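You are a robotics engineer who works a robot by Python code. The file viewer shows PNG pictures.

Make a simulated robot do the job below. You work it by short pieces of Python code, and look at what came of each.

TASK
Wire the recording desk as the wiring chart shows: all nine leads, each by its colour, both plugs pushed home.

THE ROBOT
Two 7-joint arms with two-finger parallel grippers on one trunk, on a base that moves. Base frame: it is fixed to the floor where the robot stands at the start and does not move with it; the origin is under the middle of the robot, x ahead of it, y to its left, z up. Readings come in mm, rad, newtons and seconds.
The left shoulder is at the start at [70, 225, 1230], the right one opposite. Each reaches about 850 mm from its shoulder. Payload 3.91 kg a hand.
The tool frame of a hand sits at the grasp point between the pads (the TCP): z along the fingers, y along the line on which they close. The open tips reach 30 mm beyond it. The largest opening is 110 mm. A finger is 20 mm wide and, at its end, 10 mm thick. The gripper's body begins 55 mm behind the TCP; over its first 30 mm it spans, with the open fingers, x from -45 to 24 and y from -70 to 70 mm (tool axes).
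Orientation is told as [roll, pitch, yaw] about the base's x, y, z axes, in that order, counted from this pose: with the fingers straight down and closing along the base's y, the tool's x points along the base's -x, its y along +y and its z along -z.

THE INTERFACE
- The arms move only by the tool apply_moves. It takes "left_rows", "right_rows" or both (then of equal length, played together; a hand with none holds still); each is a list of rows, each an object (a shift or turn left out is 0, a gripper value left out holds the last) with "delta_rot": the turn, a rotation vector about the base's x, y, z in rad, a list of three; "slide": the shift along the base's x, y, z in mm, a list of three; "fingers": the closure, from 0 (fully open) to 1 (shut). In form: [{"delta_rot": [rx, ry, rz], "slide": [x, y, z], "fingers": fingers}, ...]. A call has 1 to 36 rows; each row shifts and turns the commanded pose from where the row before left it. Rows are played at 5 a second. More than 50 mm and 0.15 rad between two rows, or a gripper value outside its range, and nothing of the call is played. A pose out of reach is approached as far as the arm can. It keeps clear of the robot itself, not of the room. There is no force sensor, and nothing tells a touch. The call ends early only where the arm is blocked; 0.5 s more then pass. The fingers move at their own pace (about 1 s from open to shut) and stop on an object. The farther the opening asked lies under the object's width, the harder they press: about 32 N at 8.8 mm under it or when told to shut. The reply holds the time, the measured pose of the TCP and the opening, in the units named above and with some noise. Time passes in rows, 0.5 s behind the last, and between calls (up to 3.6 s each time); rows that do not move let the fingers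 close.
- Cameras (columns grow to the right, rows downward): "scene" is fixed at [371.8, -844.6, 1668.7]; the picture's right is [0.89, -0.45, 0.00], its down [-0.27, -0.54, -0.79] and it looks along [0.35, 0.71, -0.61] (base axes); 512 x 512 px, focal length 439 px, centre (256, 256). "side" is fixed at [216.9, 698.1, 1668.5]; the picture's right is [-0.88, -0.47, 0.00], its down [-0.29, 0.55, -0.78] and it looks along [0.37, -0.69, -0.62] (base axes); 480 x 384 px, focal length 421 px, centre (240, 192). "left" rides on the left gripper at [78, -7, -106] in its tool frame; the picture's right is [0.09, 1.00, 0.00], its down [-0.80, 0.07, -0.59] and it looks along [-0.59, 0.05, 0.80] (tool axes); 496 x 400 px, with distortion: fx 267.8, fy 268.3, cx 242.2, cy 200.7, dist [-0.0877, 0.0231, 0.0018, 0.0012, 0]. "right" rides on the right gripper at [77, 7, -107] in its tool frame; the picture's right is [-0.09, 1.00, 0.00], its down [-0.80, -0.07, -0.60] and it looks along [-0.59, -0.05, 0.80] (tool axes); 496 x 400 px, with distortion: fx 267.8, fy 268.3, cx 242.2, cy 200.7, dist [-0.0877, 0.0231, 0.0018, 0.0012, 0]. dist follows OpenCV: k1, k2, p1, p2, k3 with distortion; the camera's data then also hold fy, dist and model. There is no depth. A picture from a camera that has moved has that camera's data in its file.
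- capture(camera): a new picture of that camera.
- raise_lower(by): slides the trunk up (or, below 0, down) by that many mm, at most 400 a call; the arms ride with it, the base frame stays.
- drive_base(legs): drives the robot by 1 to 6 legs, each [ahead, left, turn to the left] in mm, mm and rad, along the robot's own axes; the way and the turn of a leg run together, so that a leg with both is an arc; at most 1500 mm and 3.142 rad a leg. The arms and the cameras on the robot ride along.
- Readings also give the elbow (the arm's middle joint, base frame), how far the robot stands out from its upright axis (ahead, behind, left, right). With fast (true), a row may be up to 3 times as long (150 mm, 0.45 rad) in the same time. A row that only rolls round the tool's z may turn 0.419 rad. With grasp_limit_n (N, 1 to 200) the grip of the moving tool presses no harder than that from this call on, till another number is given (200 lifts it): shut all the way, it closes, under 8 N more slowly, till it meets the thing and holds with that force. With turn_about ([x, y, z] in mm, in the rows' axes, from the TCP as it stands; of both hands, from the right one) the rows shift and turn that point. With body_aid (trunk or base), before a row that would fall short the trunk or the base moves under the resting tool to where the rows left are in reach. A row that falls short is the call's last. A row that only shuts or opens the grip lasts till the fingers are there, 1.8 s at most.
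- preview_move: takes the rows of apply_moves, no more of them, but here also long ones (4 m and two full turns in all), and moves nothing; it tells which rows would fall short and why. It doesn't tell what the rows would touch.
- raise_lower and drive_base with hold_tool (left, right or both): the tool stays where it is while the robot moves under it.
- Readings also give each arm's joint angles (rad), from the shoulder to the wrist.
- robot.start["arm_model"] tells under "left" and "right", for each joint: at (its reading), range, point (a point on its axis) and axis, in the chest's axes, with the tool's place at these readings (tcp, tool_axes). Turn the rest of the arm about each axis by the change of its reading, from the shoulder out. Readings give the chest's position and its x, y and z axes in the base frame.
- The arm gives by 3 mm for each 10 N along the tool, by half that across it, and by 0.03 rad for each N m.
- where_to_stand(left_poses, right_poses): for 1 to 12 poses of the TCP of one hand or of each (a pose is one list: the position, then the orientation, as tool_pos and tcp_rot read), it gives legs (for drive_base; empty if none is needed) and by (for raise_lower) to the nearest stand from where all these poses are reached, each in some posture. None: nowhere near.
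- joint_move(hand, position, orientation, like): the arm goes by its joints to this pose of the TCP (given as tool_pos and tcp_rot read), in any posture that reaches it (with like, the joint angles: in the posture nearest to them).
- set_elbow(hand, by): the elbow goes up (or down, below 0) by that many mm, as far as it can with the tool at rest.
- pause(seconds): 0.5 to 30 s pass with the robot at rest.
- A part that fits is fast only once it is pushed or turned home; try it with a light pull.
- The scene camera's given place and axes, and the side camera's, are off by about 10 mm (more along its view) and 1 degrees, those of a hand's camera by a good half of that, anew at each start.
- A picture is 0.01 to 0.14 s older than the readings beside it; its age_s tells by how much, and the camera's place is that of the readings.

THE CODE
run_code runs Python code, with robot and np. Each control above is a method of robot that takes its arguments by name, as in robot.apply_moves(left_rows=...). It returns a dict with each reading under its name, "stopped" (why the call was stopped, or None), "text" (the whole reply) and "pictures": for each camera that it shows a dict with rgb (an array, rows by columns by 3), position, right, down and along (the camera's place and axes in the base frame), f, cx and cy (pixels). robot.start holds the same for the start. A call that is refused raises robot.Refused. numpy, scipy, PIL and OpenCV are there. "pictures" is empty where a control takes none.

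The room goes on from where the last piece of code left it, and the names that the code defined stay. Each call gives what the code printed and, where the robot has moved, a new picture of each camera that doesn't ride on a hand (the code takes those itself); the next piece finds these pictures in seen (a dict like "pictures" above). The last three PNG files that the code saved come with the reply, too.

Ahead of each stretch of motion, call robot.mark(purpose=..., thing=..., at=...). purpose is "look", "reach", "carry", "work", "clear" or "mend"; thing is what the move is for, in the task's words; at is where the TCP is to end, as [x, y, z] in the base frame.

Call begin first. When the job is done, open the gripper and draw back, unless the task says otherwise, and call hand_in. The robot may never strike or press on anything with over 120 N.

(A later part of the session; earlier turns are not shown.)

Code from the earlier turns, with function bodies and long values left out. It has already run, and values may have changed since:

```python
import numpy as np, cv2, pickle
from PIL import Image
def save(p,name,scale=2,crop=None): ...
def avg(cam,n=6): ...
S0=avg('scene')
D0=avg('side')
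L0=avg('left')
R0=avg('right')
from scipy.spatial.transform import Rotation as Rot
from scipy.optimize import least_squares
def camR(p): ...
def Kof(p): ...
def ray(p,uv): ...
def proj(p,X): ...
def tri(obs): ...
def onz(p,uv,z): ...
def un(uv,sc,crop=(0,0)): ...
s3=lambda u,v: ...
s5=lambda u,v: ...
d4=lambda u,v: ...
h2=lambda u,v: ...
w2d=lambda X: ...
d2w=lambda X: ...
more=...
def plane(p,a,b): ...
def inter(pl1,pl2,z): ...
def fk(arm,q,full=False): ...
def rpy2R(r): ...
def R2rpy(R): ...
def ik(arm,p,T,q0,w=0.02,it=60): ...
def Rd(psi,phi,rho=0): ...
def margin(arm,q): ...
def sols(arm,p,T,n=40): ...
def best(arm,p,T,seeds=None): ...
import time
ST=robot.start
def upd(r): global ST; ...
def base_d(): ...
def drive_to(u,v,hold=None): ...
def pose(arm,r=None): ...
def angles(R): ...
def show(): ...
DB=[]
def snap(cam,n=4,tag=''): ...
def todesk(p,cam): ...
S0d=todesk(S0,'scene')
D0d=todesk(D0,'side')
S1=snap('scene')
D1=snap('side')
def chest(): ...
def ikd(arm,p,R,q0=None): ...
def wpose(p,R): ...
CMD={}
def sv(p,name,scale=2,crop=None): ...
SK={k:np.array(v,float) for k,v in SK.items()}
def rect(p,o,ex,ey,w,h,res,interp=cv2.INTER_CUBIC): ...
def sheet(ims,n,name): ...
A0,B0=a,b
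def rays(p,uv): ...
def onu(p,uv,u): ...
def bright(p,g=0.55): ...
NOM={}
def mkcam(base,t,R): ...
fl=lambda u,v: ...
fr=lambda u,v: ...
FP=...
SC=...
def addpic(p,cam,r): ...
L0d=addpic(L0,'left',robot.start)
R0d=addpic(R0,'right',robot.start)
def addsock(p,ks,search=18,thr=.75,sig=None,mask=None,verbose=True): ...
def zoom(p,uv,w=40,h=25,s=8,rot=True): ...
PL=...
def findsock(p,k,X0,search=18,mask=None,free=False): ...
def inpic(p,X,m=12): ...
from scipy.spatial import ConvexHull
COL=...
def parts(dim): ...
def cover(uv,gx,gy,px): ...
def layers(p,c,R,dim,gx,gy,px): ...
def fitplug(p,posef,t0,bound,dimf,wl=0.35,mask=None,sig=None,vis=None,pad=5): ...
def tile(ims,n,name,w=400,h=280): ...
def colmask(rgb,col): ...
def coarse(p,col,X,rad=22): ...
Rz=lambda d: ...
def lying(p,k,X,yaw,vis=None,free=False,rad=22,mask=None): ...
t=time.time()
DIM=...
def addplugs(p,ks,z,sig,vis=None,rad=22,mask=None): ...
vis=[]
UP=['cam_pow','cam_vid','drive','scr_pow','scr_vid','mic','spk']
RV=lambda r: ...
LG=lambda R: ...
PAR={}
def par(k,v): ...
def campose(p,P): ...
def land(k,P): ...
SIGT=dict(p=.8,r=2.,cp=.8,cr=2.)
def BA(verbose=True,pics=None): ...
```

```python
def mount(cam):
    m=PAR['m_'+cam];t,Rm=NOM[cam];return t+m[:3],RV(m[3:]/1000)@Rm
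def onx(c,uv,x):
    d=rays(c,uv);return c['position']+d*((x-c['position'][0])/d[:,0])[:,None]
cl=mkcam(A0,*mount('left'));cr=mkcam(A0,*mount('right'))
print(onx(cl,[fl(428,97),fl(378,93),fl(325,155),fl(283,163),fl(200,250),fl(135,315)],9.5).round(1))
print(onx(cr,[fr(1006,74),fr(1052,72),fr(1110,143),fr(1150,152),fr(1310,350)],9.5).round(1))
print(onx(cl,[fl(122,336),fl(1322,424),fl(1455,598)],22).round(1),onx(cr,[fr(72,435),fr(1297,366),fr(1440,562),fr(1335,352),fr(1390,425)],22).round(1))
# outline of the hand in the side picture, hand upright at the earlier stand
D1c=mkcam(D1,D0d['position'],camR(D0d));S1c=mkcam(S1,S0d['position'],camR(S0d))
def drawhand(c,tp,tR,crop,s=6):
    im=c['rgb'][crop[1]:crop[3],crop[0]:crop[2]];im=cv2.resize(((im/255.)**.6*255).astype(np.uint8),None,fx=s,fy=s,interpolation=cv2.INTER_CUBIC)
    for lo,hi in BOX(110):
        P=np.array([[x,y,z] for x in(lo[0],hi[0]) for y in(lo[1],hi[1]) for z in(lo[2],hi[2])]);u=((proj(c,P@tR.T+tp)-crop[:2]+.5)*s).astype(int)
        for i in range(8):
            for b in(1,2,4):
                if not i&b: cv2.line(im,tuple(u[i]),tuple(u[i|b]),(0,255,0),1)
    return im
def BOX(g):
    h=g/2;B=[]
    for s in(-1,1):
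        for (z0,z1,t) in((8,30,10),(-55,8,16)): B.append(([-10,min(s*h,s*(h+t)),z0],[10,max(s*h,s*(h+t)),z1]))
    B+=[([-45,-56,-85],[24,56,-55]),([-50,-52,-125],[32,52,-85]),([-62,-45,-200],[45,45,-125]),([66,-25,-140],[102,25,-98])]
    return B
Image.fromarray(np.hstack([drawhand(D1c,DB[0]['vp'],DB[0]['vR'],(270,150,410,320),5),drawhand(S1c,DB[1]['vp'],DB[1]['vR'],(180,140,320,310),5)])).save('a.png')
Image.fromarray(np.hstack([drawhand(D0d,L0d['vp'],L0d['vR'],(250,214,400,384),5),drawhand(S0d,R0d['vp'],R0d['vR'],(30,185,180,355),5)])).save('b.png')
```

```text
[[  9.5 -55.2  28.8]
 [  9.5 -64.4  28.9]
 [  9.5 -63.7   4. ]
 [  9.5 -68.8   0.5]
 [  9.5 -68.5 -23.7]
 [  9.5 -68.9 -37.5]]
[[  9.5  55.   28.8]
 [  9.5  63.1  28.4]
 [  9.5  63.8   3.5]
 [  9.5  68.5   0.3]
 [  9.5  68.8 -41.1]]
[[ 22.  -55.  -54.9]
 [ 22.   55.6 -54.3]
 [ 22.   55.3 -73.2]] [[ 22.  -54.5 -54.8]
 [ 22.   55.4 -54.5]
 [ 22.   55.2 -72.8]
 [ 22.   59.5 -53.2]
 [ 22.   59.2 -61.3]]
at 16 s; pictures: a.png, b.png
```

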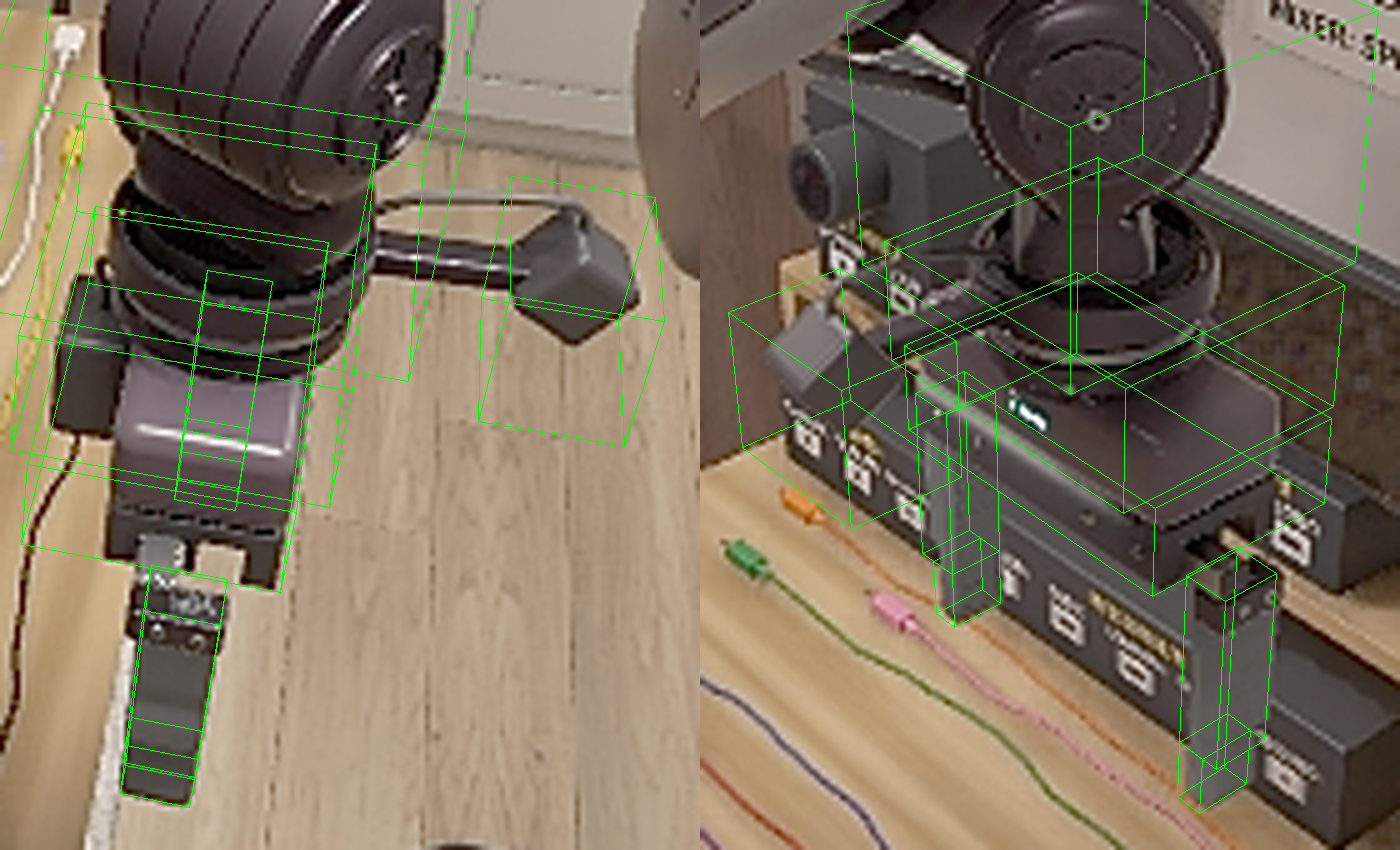

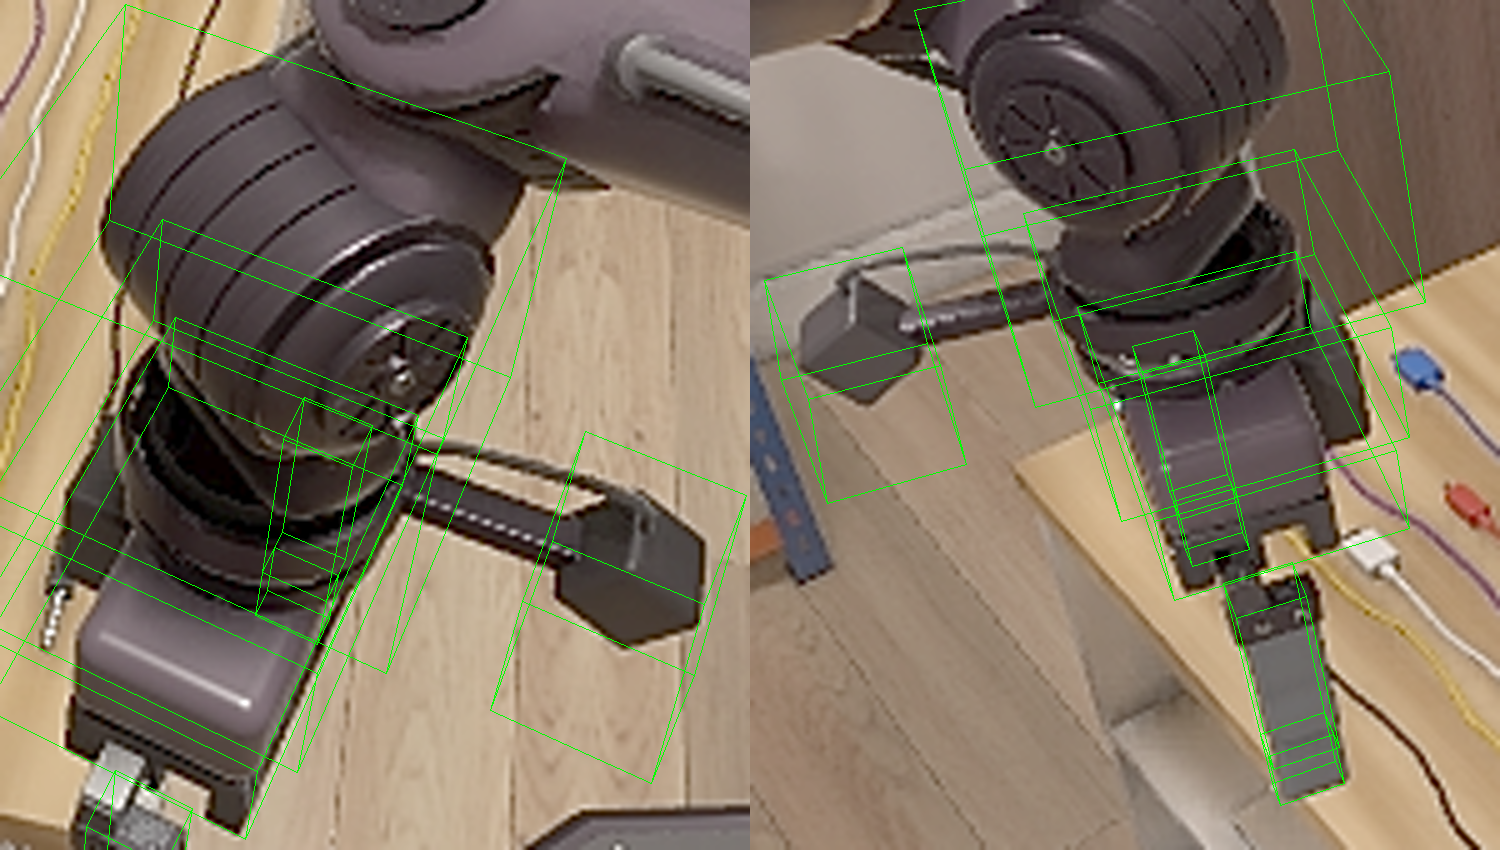

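```python
cm={id(S0):S0d,id(D0):D0d,id(L0):L0d,id(R0):R0d}
for k,o in more.items():
    if o: X,e=tri([(cm[id(p)],uv) for p,uv in o]);print(k,X.round(0),end='; ')
a3=lambda u,v:np.array([495,399])-un((u,v),3,(0,130))
print('\nshelf edge',tri([(A0,a3(447,186)),(S0d,s5(57,262))]))
print(onu(A0,[a3(800,208),a3(800,240)],840),onu(B0,[a3(800,189),a3(800,220)],841),onu(A0,[a3(700,341),a3(700,482)],815),onu(B0,[a3(1000,309),a3(1000,450)],816.5))
print('knob',tri([(B0,a3(973,270)),(S0d,s5(913,895))]))
ZD=819.4
def hbox(g):
    h=g/2;B=[]
    for s in(-1,1):
        for (z0,z1,t,w) in((3,30,10,10),(-40,3,14.5,10),(-55,-40,16,12)): B.append(([-w,min(s*h,s*(h+t)),z0],[w,max(s*h,s*(h+t)),z1]))
    B+=[([-24,-57,-100],[24,57,-54]),([-46,-24,-120],[-24,24,-60]),([-36,-36,-160],[36,36,-100]),([-45,-48,-230],[45,48,-155]),([62,-22,-140],[104,24,-95])]
    return B
def hpts(g):
    out=[]
    for lo,hi in hbox(g):
        ax=[np.linspace(lo[i],hi[i],max(2,int((hi[i]-lo[i])/7)+1)) for i in range(3)];G=np.stack(np.meshgrid(*ax,indexing='ij'),-1).reshape(-1,3)
        on=(np.isclose(G,lo)|np.isclose(G,hi)).sum(1)>=1;out.append(G[on])
    return out
OBS={'lowdev':([814.5,-655,810],[930,150,892]),'knobs':([824,-620,890],[842,-440,906]),'shelf':([839,-680,936],[960,178,949]),'sideL':([839,163,810],[960,178,949]),'sideR':([839,-680,810],[960,-665,949]),
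'camera':([849,38,948],[940,133,1100]),'lens':([808,62,1032],[850,109,1079]),'drive':([849,-95,948],[930,-25,1010]),'scrbase':([850,-315,948],[930,-175,1010]),'screen':([862,-350,1000],[890,-140,1140]),'mic':([850,-490,948],[930,-410,1010]),'mic2':([865,-475,1000],[915,-425,1160]),'spk':([848,-652,948],[940,-557,1100]),'pole':([645,-760,0],[680,-726,1700]),'wshelf':([720,-700,1490],[960,185,1540])}
def sdbox(P,lo,hi):
    d=np.maximum(np.array(lo)-P,P-np.array(hi));return np.linalg.norm(np.maximum(d,0),axis=1)+np.minimum(d.max(1),0)
def clear(p,R,g):
    hp=hpts(g);F=np.vstack(hp[:6])@R.T+p;Bd=np.vstack(hp[6:])@R.T+p
    cf=min((sdbox(F,*b).min(),k) for k,b in OBS.items());cb=min((sdbox(Bd,*b).min(),k) for k,b in OBS.items())
    return dict(fing=(round(cf[0],1),cf[1]),body=(round(cb[0],1),cb[1]),tipz=round(F[:,2].min()-ZD,1),bodyz=round(Bd[:,2].min()-ZD,1))
def grasp_pose(c,psi,phi,back=2.,zc=0.8):
    # centre of the pad patch 'back' mm behind the plug's centre, lowest finger corner zc above the desk
    R=Rd(psi,phi);h=np.array([np.cos(np.radians(psi)),np.sin(np.radians(psi)),0]);f=np.radians(phi)
    hh=9.5-zc;cen=(min(hh/np.tan(f),20*np.cos(f))-hh*np.tan(f))/2
    corner=np.array([c[0],c[1],ZD+zc])-h*(back+cen)
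    return corner-R@np.array([10,0,30.]),R
print()
for k,sg in(('orangeL',1),('orangeR',-1),('pinkL',1),('pinkR',-1),('greenR',-1)):
    for dy in(0,10,15,20,25):
        p,R=grasp_pose(PAR['p_'+k],sg*(90-dy),30);print(k,dy,p.round(1),clear(p,R,26))
```

```text
shelf_front_left_top [840. 176. 946.]; desk_front_left [420. 178. 815.]; desk_front_right [ 422. -688.  820.]; power_top_right_front [817. -21. 890.]; power_top_left_front [818. 148. 891.]; rec_top_left [817. -41. 889.]; rec_top_right [ 817. -357.  894.]; rec_bot_right [ 818. -358.  822.]; mix_top_left [ 817. -403.  893.]; mix_top_right [ 816. -654.  895.]; lens [ 811.   85. 1052.]; screen_tl [ 868. -140. 1131.]; screen_tr [ 867. -348. 1131.]; spk_tl [ 848. -558. 1098.]; mic_top [ 892. -449. 1140.]; 
shelf edge (array([842.42 , 174.679, 945.978]), [array([0.8, 1.2]), array([0.2, 0.6])])
[[840.     14.967 948.301]
 [840.     13.85  933.683]] [[ 841.    -453.648  947.054]
 [ 841.    -453.154  932.966]] [[815.     52.744 893.588]
 [815.     50.253 821.125]] [[ 816.5   -535.957  894.476]
 [ 816.5   -540.072  821.82 ]]
knob (array([ 835.204, -529.395,  905.743]), [array([0.1, 0.2]), array([-0. ,  0.2])])

orangeL 0 [785.7  76.2 851.2] {'fing': (np.float64(-0.2), 'lowdev'), 'body': (np.float64(-6.1), 'lowdev'), 'tipz': np.float64(0.8), 'bodyz': np.float64(62.1)}
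orangeL 10 [783.4  76.4 851.2] {'fing': (np.float64(2.3), 'lowdev'), 'body': (np.float64(-6.1), 'lowdev'), 'tipz': np.float64(0.8), 'bodyz': np.float64(62.1)}
orangeL 15 [782.3  76.6 851.2] {'fing': (np.float64(3.0), 'lowdev'), 'body': (np.float64(-6.1), 'lowdev'), 'tipz': np.float64(0.8), 'bodyz': np.float64(62.1)}
orangeL 20 [781.1  77.  851.2] {'fing': (np.float64(3.6), 'lowdev'), 'body': (np.float64(-3.9), 'lowdev'), 'tipz': np.float64(0.8), 'bodyz': np.float64(62.1)}
orangeL 25 [780.1  77.4 851.2] {'fing': (np.float64(3.6), 'lowdev'), 'body': (np.float64(0.0), 'lowdev'), 'tipz': np.float64(0.8), 'bodyz': np.float64(62.1)}
orangeR 0 [ 789.8 -506.5  851.2] {'fing': (np.float64(-4.3), 'lowdev'), 'body': (np.float64(-7.9), 'knobs'), 'tipz': np.float64(0.8), 'bodyz': np.float64(62.1)}
orangeR 10 [ 787.4 -506.7  851.2] {'fing': (np.float64(-1.8), 'lowdev'), 'body': (np.float64(-7.9), 'knobs'), 'tipz': np.float64(0.8), 'bodyz': np.float64(62.1)}
orangeR 15 [ 786.3 -507.   851.2] {'fing': (np.float64(-1.0), 'lowdev'), 'body': (np.float64(-7.6), 'knobs'), 'tipz': np.float64(0.8), 'bodyz': np.float64(62.1)}
orangeR 20 [ 785.2 -507.3  851.2] {'fing': (np.float64(-0.4), 'lowdev'), 'body': (np.float64(-6.1), 'lowdev'), 'tipz': np.float64(0.8), 'bodyz': np.float64(62.1)}
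orangeR 25 [ 784.1 -507.7  851.2] {'fing': (np.float64(-0.5), 'lowdev'), 'body': (np.float64(-3.3), 'knobs'), 'tipz': np.float64(0.8), 'bodyz': np.float64(62.1)}
pinkL 0 [762.  -52.  851.2] {'fing': (np.float64(23.5), 'lowdev'), 'body': (np.float64(-4.5), 'lowdev'), 'tipz': np.float64(0.8), 'bodyz': np.float64(62.1)}
pinkL 10 [759.7 -51.8 851.2] {'fing': (np.float64(26.0), 'lowdev'), 'body': (np.float64(5.0), 'lowdev'), 'tipz': np.float64(0.8), 'bodyz': np.float64(62.1)}
pinkL 15 [758.5 -51.6 851.2] {'fing': (np.float64(26.8), 'lowdev'), 'body': (np.float64(9.9), 'lowdev'), 'tipz': np.float64(0.8), 'bodyz': np.float64(62.1)}
pinkL 20 [757.4 -51.2 851.2] {'fing': (np.float64(27.4), 'lowdev'), 'body': (np.float64(14.1), 'lowdev'), 'tipz': np.float64(0.8), 'bodyz': np.float64(62.1)}
pinkL 25 [756.3 -50.8 851.2] {'fing': (np.float64(27.3), 'lowdev'), 'body': (np.float64(18.0), 'lowdev'), 'tipz': np.float64(0.8), 'bodyz': np.float64(62.1)}
pinkR 0 [ 764.6 -635.4  851.2] {'fing': (np.float64(20.9), 'lowdev'), 'body': (np.float64(-6.1), 'lowdev'), 'tipz': np.float64(0.8), 'bodyz': np.float64(62.1)}
pinkR 10 [ 762.3 -635.6  851.2] {'fing': (np.float64(23.3), 'lowdev'), 'body': (np.float64(2.8), 'lowdev'), 'tipz': np.float64(0.8), 'bodyz': np.float64(62.1)}
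pinkR 15 [ 761.2 -635.8  851.2] {'fing': (np.float64(24.1), 'lowdev'), 'body': (np.float64(7.3), 'lowdev'), 'tipz': np.float64(0.8), 'bodyz': np.float64(62.1)}
pinkR 20 [ 760.1 -636.2  851.2] {'fing': (np.float64(24.7), 'lowdev'), 'body': (np.float64(11.7), 'lowdev'), 'tipz': np.float64(0.8), 'bodyz': np.float64(62.1)}
pinkR 25 [ 759.  -636.6  851.2] {'fing': (np.float64(24.7), 'lowdev'), 'body': (np.float64(15.8), 'lowdev'), 'tipz': np.float64(0.8), 'bodyz': np.float64(62.1)}
greenR 0 [ 741.5 -530.   851.2] {'fing': (np.float64(44.0), 'lowdev'), 'body': (np.float64(16.0), 'lowdev'), 'tipz': np.float64(0.8), 'bodyz': np.float64(62.1)}
greenR 10 [ 739.2 -530.2  851.2] {'fing': (np.float64(46.5), 'lowdev'), 'body': (np.float64(24.6), 'lowdev'), 'tipz': np.float64(0.8), 'bodyz': np.float64(62.1)}
greenR 15 [ 738.  -530.5  851.2] {'fing': (np.float64(47.3), 'lowdev'), 'body': (np.float64(28.4), 'lowdev'), 'tipz': np.float64(0.8), 'bodyz': np.float64(62.1)}
greenR 20 [ 736.9 -530.8  851.2] {'fing': (np.float64(47.9), 'lowdev'), 'body': (np.float64(31.7), 'lowdev'), 'tipz': np.float64(0.8), 'bodyz': np.float64(62.1)}
greenR 25 [ 735.9 -531.3  851.2] {'fing': (np.float64(47.8), 'lowdev'), 'body': (np.float64(34.6), 'lowdev'), 'tipz': np.float64(0.8), 'bodyz': np.float64(62.1)}
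at 16 s; pictures: none, as the robot has not moved
```

```python
def ortho(p,u0,u1,v0,v1,res=.4,z=821.4,grid=20):
    im=rect(p,[(u0+u1)/2,(v0+v1)/2,z],[0,-1,0],[-1,0,0],v1-v0,u1-u0,res).copy()
    for u in range(int(np.ceil(u0/grid))*grid,int(u1),grid):
        y=int((u1-u)/res);im[y,::4]=255;cv2.putText(im,str(u),(2,y-2),0,.4,(255,255,255))
    for v in range(int(np.ceil(v0/grid))*grid+0,int(v1)+1,grid):
        x=min(int((v1-v)/res),im.shape[1]-1);im[::4,x]=255
        if v%(2*grid)==0: cv2.putText(im,str(v),(x+2,12),0,.4,(255,255,255))
    return im
Image.fromarray(np.vstack([ortho(B0,710,830,-700,-200),ortho(A0,710,830,-320,180)])).save('a.png')
OBS['lowdev']=([816,-655,810],[930,150,894.5]);OBS['shelf']=([840,-680,933],[960,178,949])
del OBS['knobs']
for i,v in enumerate((-450,-530,-610)): OBS['knob%d'%i]=([827,v-8,890],[843,v+8,907])
def gp(c,psi,phi,rho,g,off,back=2,zc=.8):
    p,_=grasp_pose(c,psi,phi,back,zc);R0_=Rd(psi,phi);R=Rd(psi,phi,rho);tip=p+R0_@[0,0,30.]
    p=tip-R@[0,0,30.]-np.array([off,0,0])
    F=np.vstack(hpts(g)[:6])@R.T+p;p[2]+=ZD+zc-F[:,2].min();return p,R
res=[]
c=PAR['p_orangeR']
for phi in(10,15,20,25,30):
  for dy in(0,10,20):
    for rho in(0,4,8):
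      for g,off in((20,0),(24,2),(28,4),(34,7),(44,12)):
        p,R=gp(c,-(90-dy),phi,rho*-1,g,off);cl_=clear(p,R,g)
        F=np.vstack(hpts(g)[:6])@R.T+p;cp=sdbox(F,[c[0]-6.7,c[1]-15,810],[c[0]+6.7,c[1]+15,829.5]).min()
        res.append((min(cl_['fing'][0]+cp,cl_['body'][0]),phi,dy,rho,g,off,cl_['fing'][0],round(cp,1),cl_['body']))
res.sort(key=lambda r:-r[0])
for r in res[:8]:print(r)
for r in [r for r in res if r[3]==0][:8]:print(r)
for r in [r for r in res if r[3]==4][:8]:print(r)
print(Rd(-90,0,-8)[:,2])
```

```text
(np.float64(4.151534470219849), 10, 20, 0, 44, 12, np.float64(2.6), np.float64(1.6), (np.float64(6.0), 'lowdev'))
(np.float64(3.2), 15, 0, 0, 44, 12, np.float64(0.2), np.float64(3.3), (np.float64(3.2), 'lowdev'))
(np.float64(3.2), 15, 20, 0, 34, 7, np.float64(3.0), np.float64(0.7), (np.float64(3.2), 'lowdev'))
(np.float64(3.2), 15, 20, 0, 44, 12, np.float64(3.3), np.float64(1.7), (np.float64(3.2), 'lowdev'))
(np.float64(3.143562283001984), 15, 10, 0, 44, 12, np.float64(2.0), np.float64(1.1), (np.float64(3.2), 'lowdev'))
(np.float64(2.8), 10, 20, 0, 34, 7, np.float64(2.3), np.float64(1.2), (np.float64(2.8), 'shelf'))
(np.float64(2.449114986936979), 15, 20, 0, 28, 4, np.float64(2.8), np.float64(-0.4), (np.float64(2.6), 'shelf'))
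(np.float64(2.4), 20, 20, 0, 44, 12, np.float64(4.0), np.float64(1.7), (np.float64(2.4), 'lowdev'))
(np.float64(4.151534470219849), 10, 20, 0, 44, 12, np.float64(2.6), np.float64(1.6), (np.float64(6.0), 'lowdev'))
(np.float64(3.2), 15, 0, 0, 44, 12, np.float64(0.2), np.float64(3.3), (np.float64(3.2), 'lowdev'))
(np.float64(3.2), 15, 20, 0, 34, 7, np.float64(3.0), np.float64(0.7), (np.float64(3.2), 'lowdev'))
(np.float64(3.2), 15, 20, 0, 44, 12, np.float64(3.3), np.float64(1.7), (np.float64(3.2), 'lowdev'))
(np.float64(3.143562283001984), 15, 10, 0, 44, 12, np.float64(2.0), np.float64(1.1), (np.float64(3.2), 'lowdev'))
(np.float64(2.8), 10, 20, 0, 34, 7, np.float64(2.3), np.float64(1.2), (np.float64(2.8), 'shelf'))
(np.float64(2.449114986936979), 15, 20, 0, 28, 4, np.float64(2.8), np.float64(-0.4), (np.float64(2.6), 'shelf'))
(np.float64(2.4), 20, 20, 0, 44, 12, np.float64(4.0), np.float64(1.7), (np.float64(2.4), 'lowdev'))
(np.float64(1.3), 15, 20, 4, 44, 12, np.float64(0.5), np.float64(1.6), (np.float64(1.3), 'lowdev'))
(np.float64(0.0011755023200521464), 10, 20, 4, 44, 12, np.float64(-1.5), np.float64(1.5), (np.float64(0.2), 'shelf'))
(np.float64(-0.7), 15, 10, 4, 44, 12, np.float64(-1.6), np.float64(0.9), (np.float64(-0.7), 'shelf'))
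(np.float64(-1.4), 15, 20, 4, 34, 7, np.float64(0.2), np.float64(0.6), (np.float64(-1.4), 'shelf'))
(np.float64(-2.1), 20, 20, 4, 44, 12, np.float64(2.2), np.float64(1.6), (np.float64(-2.1), 'lowdev'))
(np.float64(-2.4), 20, 20, 4, 34, 7, np.float64(1.9), np.float64(-0.1), (np.float64(-2.4), 'lowdev'))
(np.float64(-2.5), 10, 10, 4, 44, 12, np.float64(-2.2), np.float64(0.9), (np.float64(-2.5), 'shelf'))
(np.float64(-2.5), 20, 10, 4, 44, 12, np.float64(-1.6), np.float64(1.0), (np.float64(-2.5), 'knob0'))
[-0.139 -0.    -0.99 ]
at 16 s; pictures: a.png
```

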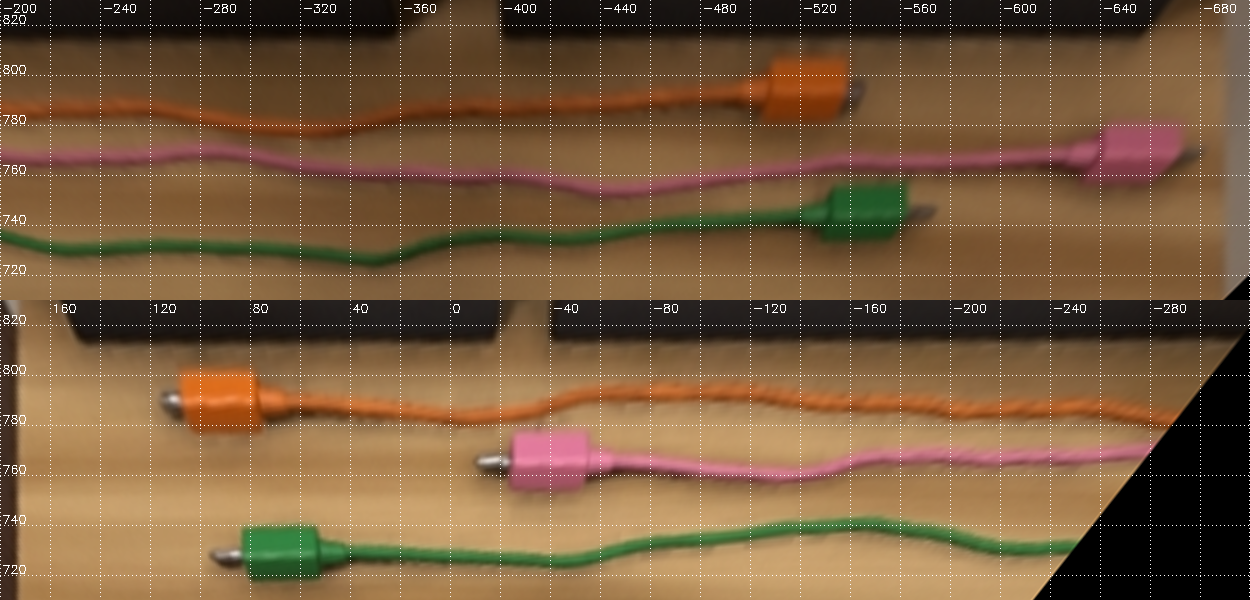

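```python
for k,sg in(('orangeR',-1),('orangeL',1)):
  res=[];c=PAR['p_'+k]
  for phi in(8,12,16,20,25):
    for dy in(0,8,16):
      for rho in(0,4,6,8,10):
        for g,off in((20,0),(22,1),(25,2.5),(30,5),(40,10)):
          p,R=gp(c,sg*(90-dy),phi,-sg*rho,g,off);cl_=clear(p,R,g);hp=hpts(g)
          F=np.vstack(hp[:6])@R.T+p;cp=sdbox(F,[c[0]-6.7,c[1]-15,810],[c[0]+6.7,c[1]+15,829.5]).min()
          low=F[F[:,2]<825];pk=low[:,0].min()-764 if sg<0 else 9
          hi=max((hp[0]@R.T+p)[:,2].min(),(hp[3]@R.T+p)[:,2].min())-ZD
          res.append([min((cl_['fing'][0]+cp)/2,cl_['body'][0]/2,pk),phi,dy,rho,g,off,cl_['fing'][0],cp,cl_['body'][0],pk,hi])
  res=np.array(res);res=res[np.argsort(-res[:,0])]
  print(k,'score phi dy rho g off wall plug body pink hi')
  for rho in(0,4,6,8,10): print(res[res[:,3]==rho][:3].round(1))
```

```text
orangeR score phi dy rho g off wall plug body pink hi
[[-0.5 16.  16.   0.  22.   1.   2.3  0.  -1.   1.7  0.8]
 [-0.6 20.   8.   0.  25.   2.5  2.   1.4 -1.3 -0.4  0.8]
 [-1.  16.  16.   0.  20.   0.   2.3  0.1 -2.   3.7  0.8]]
[[ 1.8 12.  16.   4.  22.   1.   3.8 -0.   3.9  1.8  3. ]
 [ 1.8 16.   8.   4.  22.   1.   3.8  1.8  3.5  2.8  3. ]
 [ 1.4 16.  16.   4.  22.   1.   4.3  0.2  2.9  1.9  3. ]]
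[[ 2.9 16.   8.   6.  22.   1.   4.9  2.   6.4  2.9  4.1]
 [ 2.8 12.   8.   6.  22.   1.   4.6  1.8  5.5  2.8  4.1]
 [ 2.7  8.   0.   6.  22.   1.   4.5  3.1  5.4  3.7  4.1]]
[[ 4.  16.   0.   8.  22.   1.   5.2  2.9  8.7  4.   5.3]
 [ 4.   8.   0.   8.  20.   0.   5.5  3.   7.9  5.8  5. ]
 [ 3.9 16.   8.   8.  20.   0.   5.8  2.   8.9  5.1  5. ]]
[[ 4.6  8.   0.  10.  20.   0.   6.3  2.9 11.2  5.8  6. ]
 [ 4.5 12.   0.  10.  20.   0.   6.2  2.8 11.1  5.7  6. ]
 [ 4.4 16.   0.  10.  20.   0.   6.1  2.7 11.   6.1  6. ]]
orangeL score phi dy rho g off wall plug body pink hi
[[-0.1 20.   8.   0.  25.   2.5  6.1  1.4 -0.2  9.   0.8]
 [-0.1 20.   8.   0.  22.   1.   6.1  1.4 -0.2  9.   0.8]
 [-0.1 20.   0.   0.  30.   5.   4.3  3.3 -0.2  9.   0.8]]
[[ 3.7 20.  16.   4.  40.  10.   9.2  0.   7.4  9.   4.3]
 [ 3.  25.  16.   4.  40.  10.   9.3  0.3  6.1  9.   4.3]
 [ 2.7 20.  16.   4.  30.   5.   9.   0.2  5.4  9.   3.6]]
[[ 5.  16.  16.   6.  40.  10.   9.4  0.5 10.2  9.   6. ]
 [ 4.8 20.  16.   6.  40.  10.   9.5  0.1 11.1  9.   6. ]
 [ 4.7 25.  16.   6.  40.  10.   9.5  0.4  9.4  9.   6. ]]
[[ 6.3 12.   0.   8.  40.  10.   9.5  3.1 12.6  9.   7.8]
 [ 6.3  8.   0.   8.  40.  10.   9.6  2.9 12.7  9.   7.8]
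 [ 6.2 16.   0.   8.  40.  10.   9.3  3.1 12.5  9.   7.8]]
[[ 6.9 16.   0.  10.  40.  10.  10.3  3.5 15.8  9.   9.5]
 [ 6.9 12.   0.  10.  40.  10.  10.4  3.3 18.2  9.   9.5]
 [ 6.8  8.   0.  10.  40.  10.  10.5  3.1 19.4  9.   9.5]]
at 16 s; pictures: none, as the robot has not moved
```

```python
from scipy.spatial.transform import Slerp
from scipy.interpolate import CubicSpline, PchipInterpolator
GAP={'left':110,'right':110}
def dense(arm,wps,n=200):
    P=[CMD[arm][0]]+[np.array(w[0],float) for w in wps];Rs=[CMD[arm][1]]+[w[1] for w in wps]
    d=[max(np.linalg.norm(P[i+1]-P[i]),np.linalg.norm(LG(Rs[i+1]@Rs[i].T))*300,1e-3) for i in range(len(wps))]
    s=np.r_[0,np.cumsum(d)];fp=PchipInterpolator(s,np.array(P)) if len(P)>2 else (lambda x:P[0]+np.outer(np.atleast_1d(x)/s[-1],P[1]-P[0]))
    fr_=Slerp(s,Rot.from_matrix(Rs))
    return s,fp,fr_
def plan(paths,step=36,gaps=None,n=None,ease=True,gspan=(0,1)):
    D={a:dense(a,w) for a,w in paths.items()};Lm=max(d[0][-1] for d in D.values())
    N=n or max(1,int(np.ceil(Lm/step*(1.25 if ease else 1))))
    while True:
        x=np.linspace(0,1,N+1)
        if ease and N>=4:
            v=np.minimum(1,np.minimum((np.arange(N)+1)/2.2,(N-np.arange(N))/2.6));x=np.r_[0,np.cumsum(v)]/v.sum()
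        rows={};ok=True;pts_={}
        for a,(s,fp,fr_) in D.items():
            xs=np.clip(x*s[-1],0,s[-1]);P=np.array(fp(xs));Rs=fr_(xs).as_matrix();rr=[]
            for i in range(N):
                sl=d2w(P[i+1]-P[i]);dr=d2w(LG(Rs[i+1]@Rs[i].T))
                if np.linalg.norm(sl)>49 or np.linalg.norm(dr)>.147: ok=False
                row={'slide':sl.tolist(),'delta_rot':dr.tolist()}
                if gaps and a in gaps and (i+1)/N>=gspan[0]: row['fingers']=float(np.clip(1-gaps[a]/110,0,1))
                rr.append(row)
            rows[a+'_rows']=rr;pts_[a]=(P,Rs)
        if ok: return rows,pts_
        N+=1
def check(pts_,gaps=None):
    for a,(P,Rs) in pts_.items():
        g=(gaps or {}).get(a,GAP[a]);cs=[clear(p,R,g) for p,R in zip(P,Rs)]
        print(a,len(P)-1,'fing',min(c['fing'] for c in cs),'body',min(c['body'] for c in cs),'tipz',min(c['tipz'] for c in cs),'bodyz',min(c['bodyz'] for c in cs))
def preview(paths,**k):
    rows,pts_=plan(paths,**k);check(pts_,k.get('gaps'));print(robot.preview_move(**rows)['text'])
def move(paths,quiet=False,extra=None,**k):
    rows,pts_=plan(paths,**k);r=upd(robot.apply_moves(**rows,**(extra or {})))
    for a,(P,Rs) in pts_.items():
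        CMD[a]=(P[-1],Rs[-1])
        if k.get('gaps') and a in k['gaps']: GAP[a]=k['gaps'][a]
        p,R=pose(a);e=p-P[-1];er=LG(R@Rs[-1].T)*1000
        if not quiet or np.linalg.norm(e)>4: print(a,'rows',len(P)-1,'at',p.round(1),'err',e.round(1),er.round(0),'gap',ST[a+'_finger_gap'],'q',np.round(ST[a+'_joint angles'],2),'t',ST['time'])
    return r
GL=gp(PAR['p_orangeL'],84,16,-5,26,2);GR=gp(PAR['p_orangeR'],-84,16,6,22,1.5)
print(clear(*GL,26),clear(*GR,22))
for dz in(0,-40,-70,-100):
    print(dz,ikd('left',GL[0]-[0,0,dz],GL[1]),ikd('right',GR[0]-[0,0,dz],GR[1]))
def above(G,d,du=0): return (G[0]-G[1][:,2]*d+[du,0,0],G[1])
preview({'left':[above(GL,60,-35),above(GL,0)],'right':[above(GR,60,-35),above(GR,0)]},gaps={'left':26,'right':22})
```

```text
{'fing': (np.float64(7.4), 'lowdev'), 'body': (np.float64(-3.4), 'lens'), 'tipz': np.float64(0.8), 'bodyz': np.float64(74.4)} {'fing': (np.float64(5.4), 'lowdev'), 'body': (np.float64(6.5), 'shelf'), 'tipz': np.float64(0.8), 'bodyz': np.float64(73.5)}
0 (np.float64(0.4697288986209458), array([ 0.902,  0.106, -0.266,  0.505,  0.022, -1.293,  1.561])) (np.float64(0.40615106749317076), array([ 0.94 ,  0.097, -0.274,  0.441,  0.005, -1.247,  1.573]))
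-40 (np.float64(0.5433735510596237), array([ 0.863,  0.142, -0.254,  0.693, -0.05 , -1.433,  1.61 ])) (np.float64(0.543762089370931), array([ 0.892,  0.142, -0.266,  0.648, -0.107, -1.395,  1.659]))
-70 (np.float64(0.48775618734015813), array([ 0.856,  0.153, -0.237,  0.788, -0.061, -1.519,  1.603])) (np.float64(0.5217550815751275), array([ 0.878,  0.146, -0.244,  0.751, -0.06 , -1.485,  1.598]))
-100 (np.float64(0.4103147555258333), array([ 0.862,  0.158, -0.225,  0.861, -0.045, -1.597,  1.574])) (np.float64(0.4430696066043518), array([ 0.882,  0.152, -0.23 ,  0.828, -0.047, -1.564,  1.572]))
left 18 fing (np.float64(7.4), 'lowdev') body (np.float64(-3.4), 'lens') tipz 0.8 bodyz 74.4
right 18 fing (np.float64(5.4), 'lowdev') body (np.float64(6.5), 'shelf') tipz 0.8 bodyz 73.5
every row is in reach
at 16 s; pictures: scene, side
```

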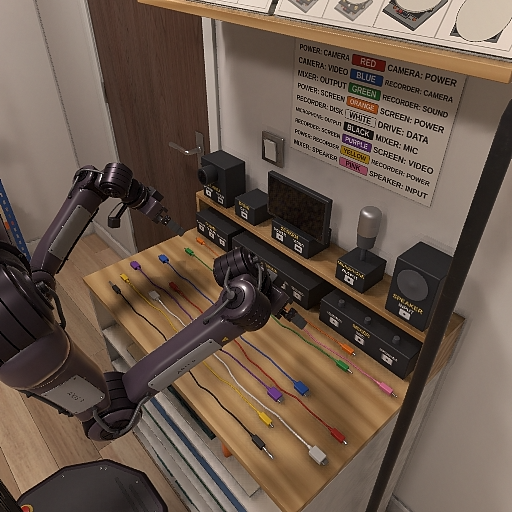

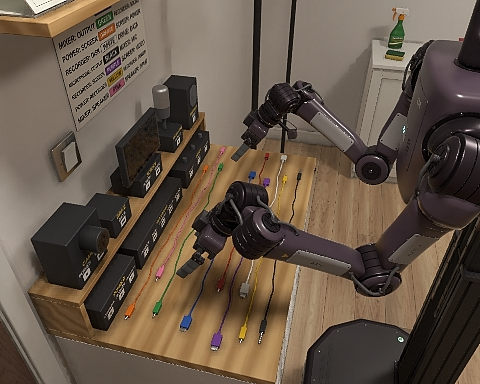

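```python
def hbox(g):
    h=g/2;B=[]
    for s in(-1,1):
        for (z0,z1,t,w) in((3,30,10,10),(-40,3,14.5,10),(-55,-40,16,12)): B.append(([-w,min(s*h,s*(h+t)),z0],[w,max(s*h,s*(h+t)),z1]))
    B+=[([-24,-57,-100],[24,57,-54]),([-46,-24,-120],[-24,24,-60]),([-33,-33,-160],[33,33,-100]),([-42,-42,-226],[42,42,-155]),([62,-22,-140],[104,24,-95])]
    return B
GL=gp(PAR['p_orangeL'],81,20,-5.5,26,2);print(clear(*GL,26))
paths={'left':[above(GL,45,-22)],'right':[above(GR,45,-22)]}
rows,pts_=plan(paths);check(pts_,{'left':26,'right':22})
robot.mark(purpose='reach',thing='orange lead',at=d2w(GL[0]).tolist())
move(paths,gaps={'left':26,'right':22});show()
def hsnap(cam,n=4):
    p=snap(cam,n);p['raw']=(np.array(p['position']),camR(p));p['obs']={}
    t,Rm=mount(cam);t0,R0_=NOM[cam];nn=PAR['n_'+cam]
    tR2=p['raw'][1]@(RV(nn[3:]/1000)@R0_).T;tp2=p['raw'][0]-tR2@(t0+nn[:3]);p['cp'],p['cR']=tp2,tR2
    tp=(tp2+p['tp'])/2;tR=RV(LG(tR2@p['tR'].T)/2)@p['tR'];p['vp'],p['vR']=tp,tR
    p['position']=tp+tR@t;p['right'],p['down'],p['along']=(tR@Rm).T;p['cmd']=CMD[cam];return p
a=hsnap('left');b=hsnap('right')
sv(a,'l.png',3,(0,130,496,400));sv(b,'r.png',3,(0,130,496,400))
```

```text
{'fing': (np.float64(8.0), 'lowdev'), 'body': (np.float64(6.5), 'lowdev'), 'tipz': np.float64(0.8), 'bodyz': np.float64(71.3)}
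left 16 fing (np.float64(36.7), 'lowdev') body (np.float64(35.3), 'lens') tipz 42.9 bodyz 113.4
right 16 fing (np.float64(33.5), 'lowdev') body (np.float64(34.3), 'shelf') tipz 43.8 bodyz 116.5
left rows 16 at [751.7  63.5 895.6] err [ 0.8 -1.3 -0.4] [3. 2. 1.] gap 25.8 q [ 0.7   0.2  -0.32  0.99 -0.23 -1.54  1.81] t 19.5
right rows 16 at [ 755.7 -499.9  896.9] err [-0.8 -0.6  0.1] [ 0.  4. -2.] gap 22.6 q [ 0.74  0.18 -0.23  0.93 -0.24 -1.52  1.79] t 19.5
left [751.7  63.5 895.6] [81.02 20.15 -5.38] gap 25.8 q [ 0.7   0.2  -0.32  0.99 -0.23 -1.54  1.81] elb [ 365.   67. 1077.]
right [ 755.7 -499.9  896.9] [-84.1   15.95   5.79] gap 22.6 q [ 0.74  0.18 -0.23  0.93 -0.24 -1.52  1.79] elb [ 370. -484. 1084.]
t 19.5 chest [  94. -212. 1291.]
at 19 s; pictures: scene, side, l.png, r.png
```

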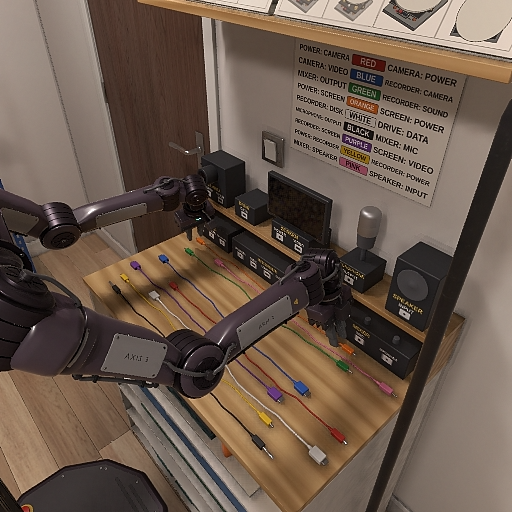

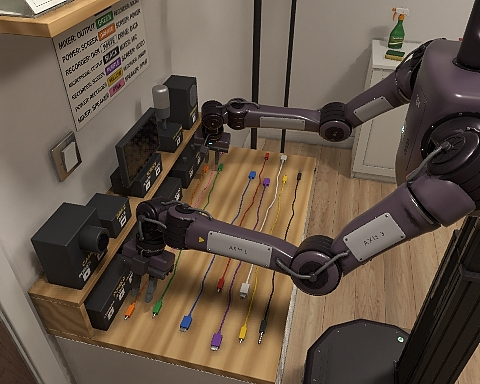

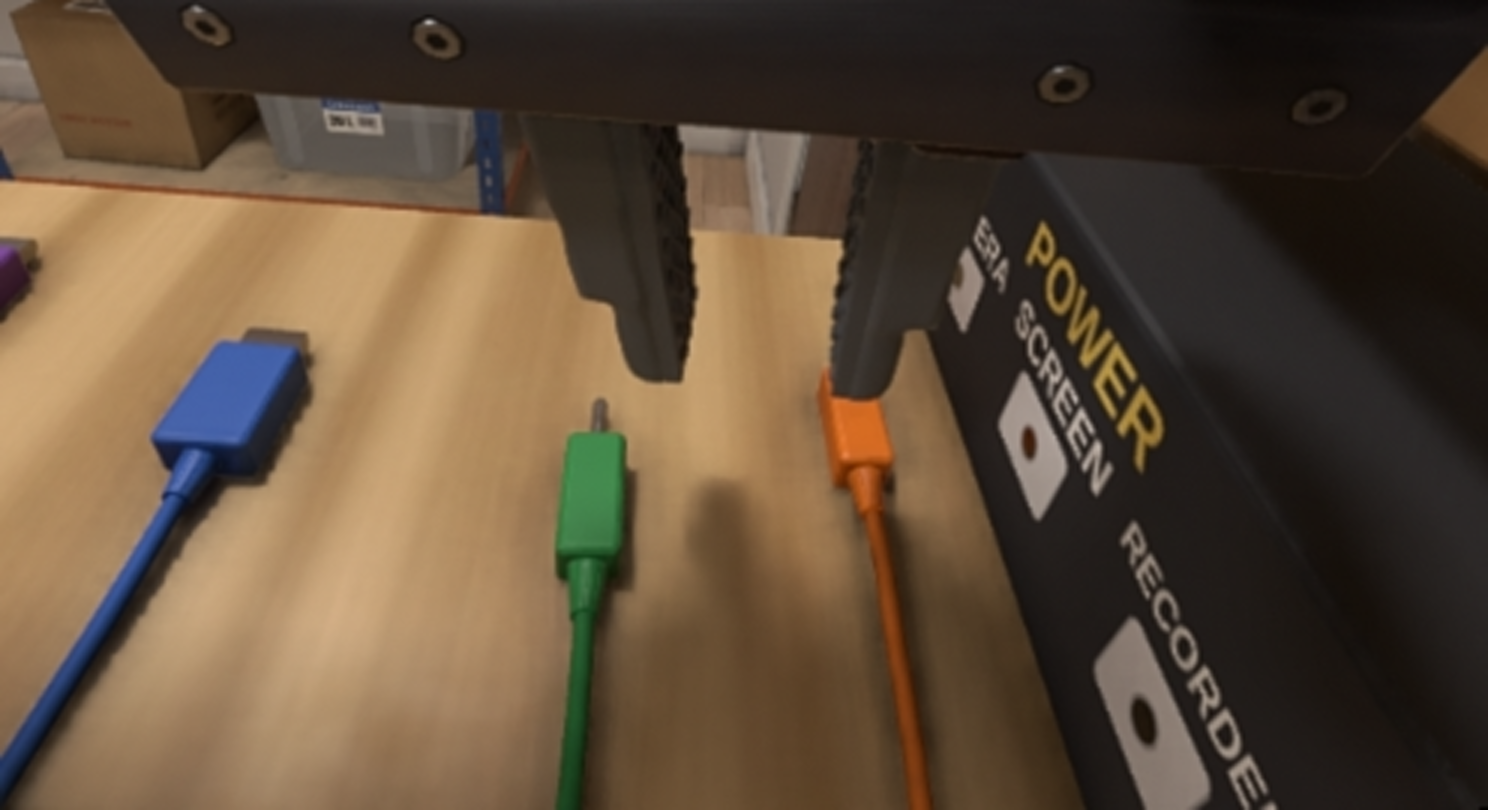

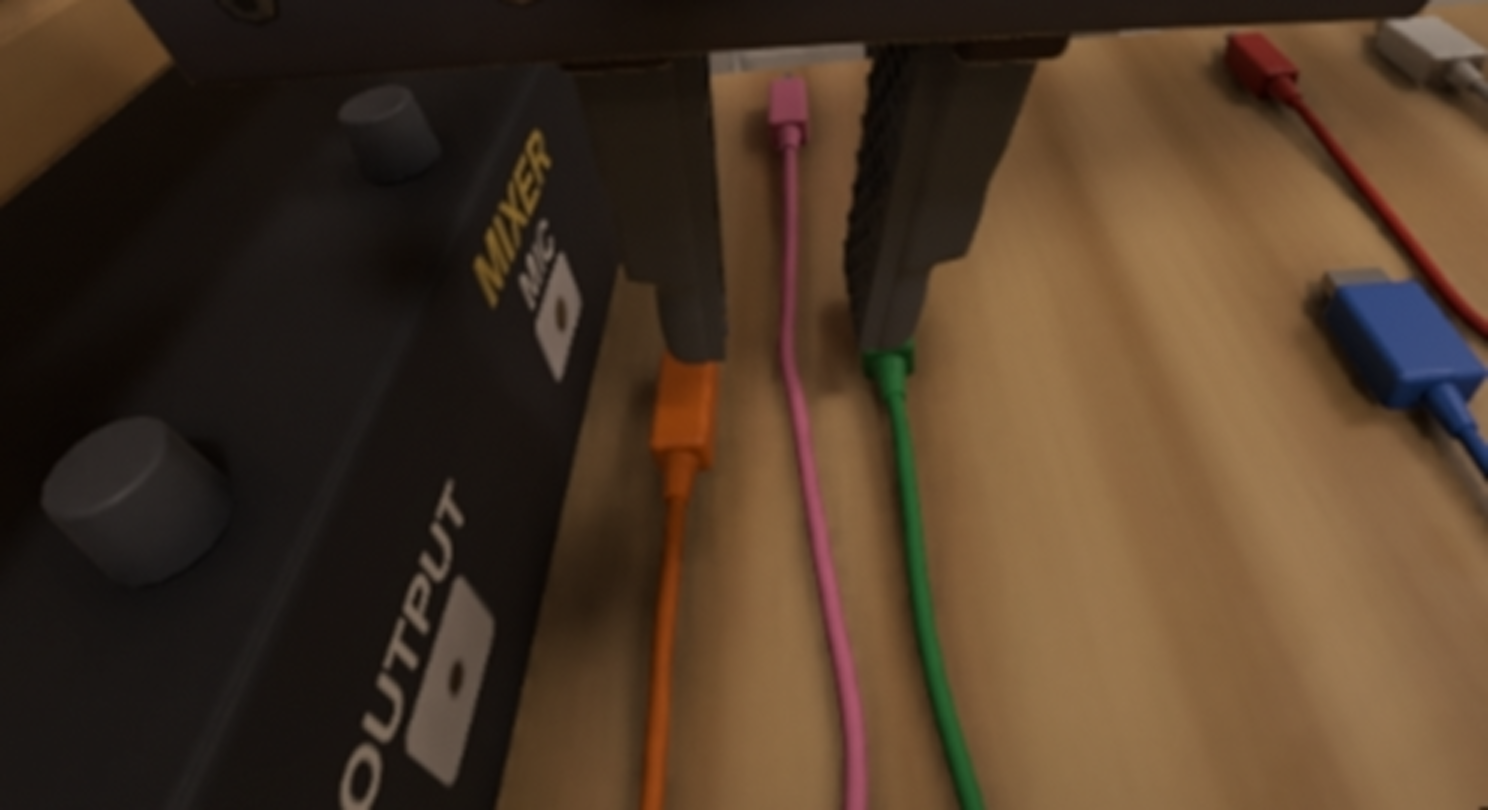

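```python
def handmask(p,grow=2,g=None):
    c=mkcam(p,*mount(p['cam']));m=np.ones((400,496),np.uint8);h=(g or p['gap'])/2
    Bs=[]
    for s in(-1,1):
        for (z0,z1,t) in((2,29.5,9),(-52,2,14)): Bs.append(([-9.5,min(s*h,s*(h+t)),z0],[9.5,max(s*h,s*(h+t)),z1]))
    for lo,hi in Bs:
        P=np.array([[x,y,z] for x in(lo[0],hi[0]) for y in(lo[1],hi[1]) for z in(lo[2],hi[2])]);cv2.fillConvexPoly(m,cv2.convexHull(proj(c,P).round().astype(np.int32)),0)
    e=proj(c,[[22,y,-54.5] for y in np.linspace(-60,60,13)]);cv2.fillPoly(m,[np.vstack([[0,e[0,1]+30],e,[496,e[-1,1]+30],[496,400],[0,400]]).round().astype(np.int32)],0)
    return cv2.erode(m,np.ones((2*grow+1,2*grow+1),np.uint8))>0
def lyfit(p,k,vis=None,free=False,yaw=None):
    return lying(p,k,land(k,PAR),yaw or (90 if k[-1]=='L' else -90),vis,free,rad=0,mask=handmask(p))
vis=[]
for p,ks in((a,['greenL','blueL','orangeL']),(b,['blueR','orangeR','pinkR','redR'])):
    for k in ks: print(k,land(k,PAR),lyfit(p,k,vis,True))
tile(vis,4,'a.png',400,400)
addsock(a,['p2','p3'],6,.6,.2,handmask(a));addsock(b,['m1','m2'],6,.6,.2,handmask(b))
```

```text
greenL [725.446  65.913 824.319] (array([726.281,  68.071, 824.319]), array([91.153, 28.987, 12.047, 10.518, 13.634]), np.float64(6.722762141926296))
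blueL [644.758  86.858 824.319] (array([645.101,  88.759, 824.319]), array([87.179, 29.063, 19.136, 11.024,  8.858]), np.float64(9.937042498438313))
orangeL [785.716  89.534 824.319] (array([786.695,  91.567, 824.319]), array([90.369, 28.296, 12.362,  9.623, 16.   ]), np.float64(5.7598144463566365))
blueR [ 623.332 -522.479  824.319] (array([ 620.701, -524.16 ,  824.319]), array([-91.542,  28.926,  19.251,  10.88 ,   8.566]), np.float64(7.426327779642573))
orangeR [ 789.758 -519.858  824.319] (array([ 786.822, -520.47 ,  824.319]), array([-89.82 ,  27.058,  12.23 ,   9.165,   4.059]), np.float64(3.1885886242919033))
pinkR [ 764.632 -648.755  824.319] (array([ 761.8  , -650.658,  824.319]), array([-88.941,  30.313,  12.206,  10.531,  10.259]), np.float64(4.494468240237813))
redR [ 597.179 -650.79   824.319] (array([ 595.676, -650.612,  824.319]), array([-86.524,  27.713,  11.503,  13.599,  16.   ]), np.float64(4.227341344151923))
left p2 [0.  0.3 2.2] 0.97 8.5 
right m2 [ 0.  -6.4 -5. ] 0.97 8.3
at 19 s; pictures: a.png
```

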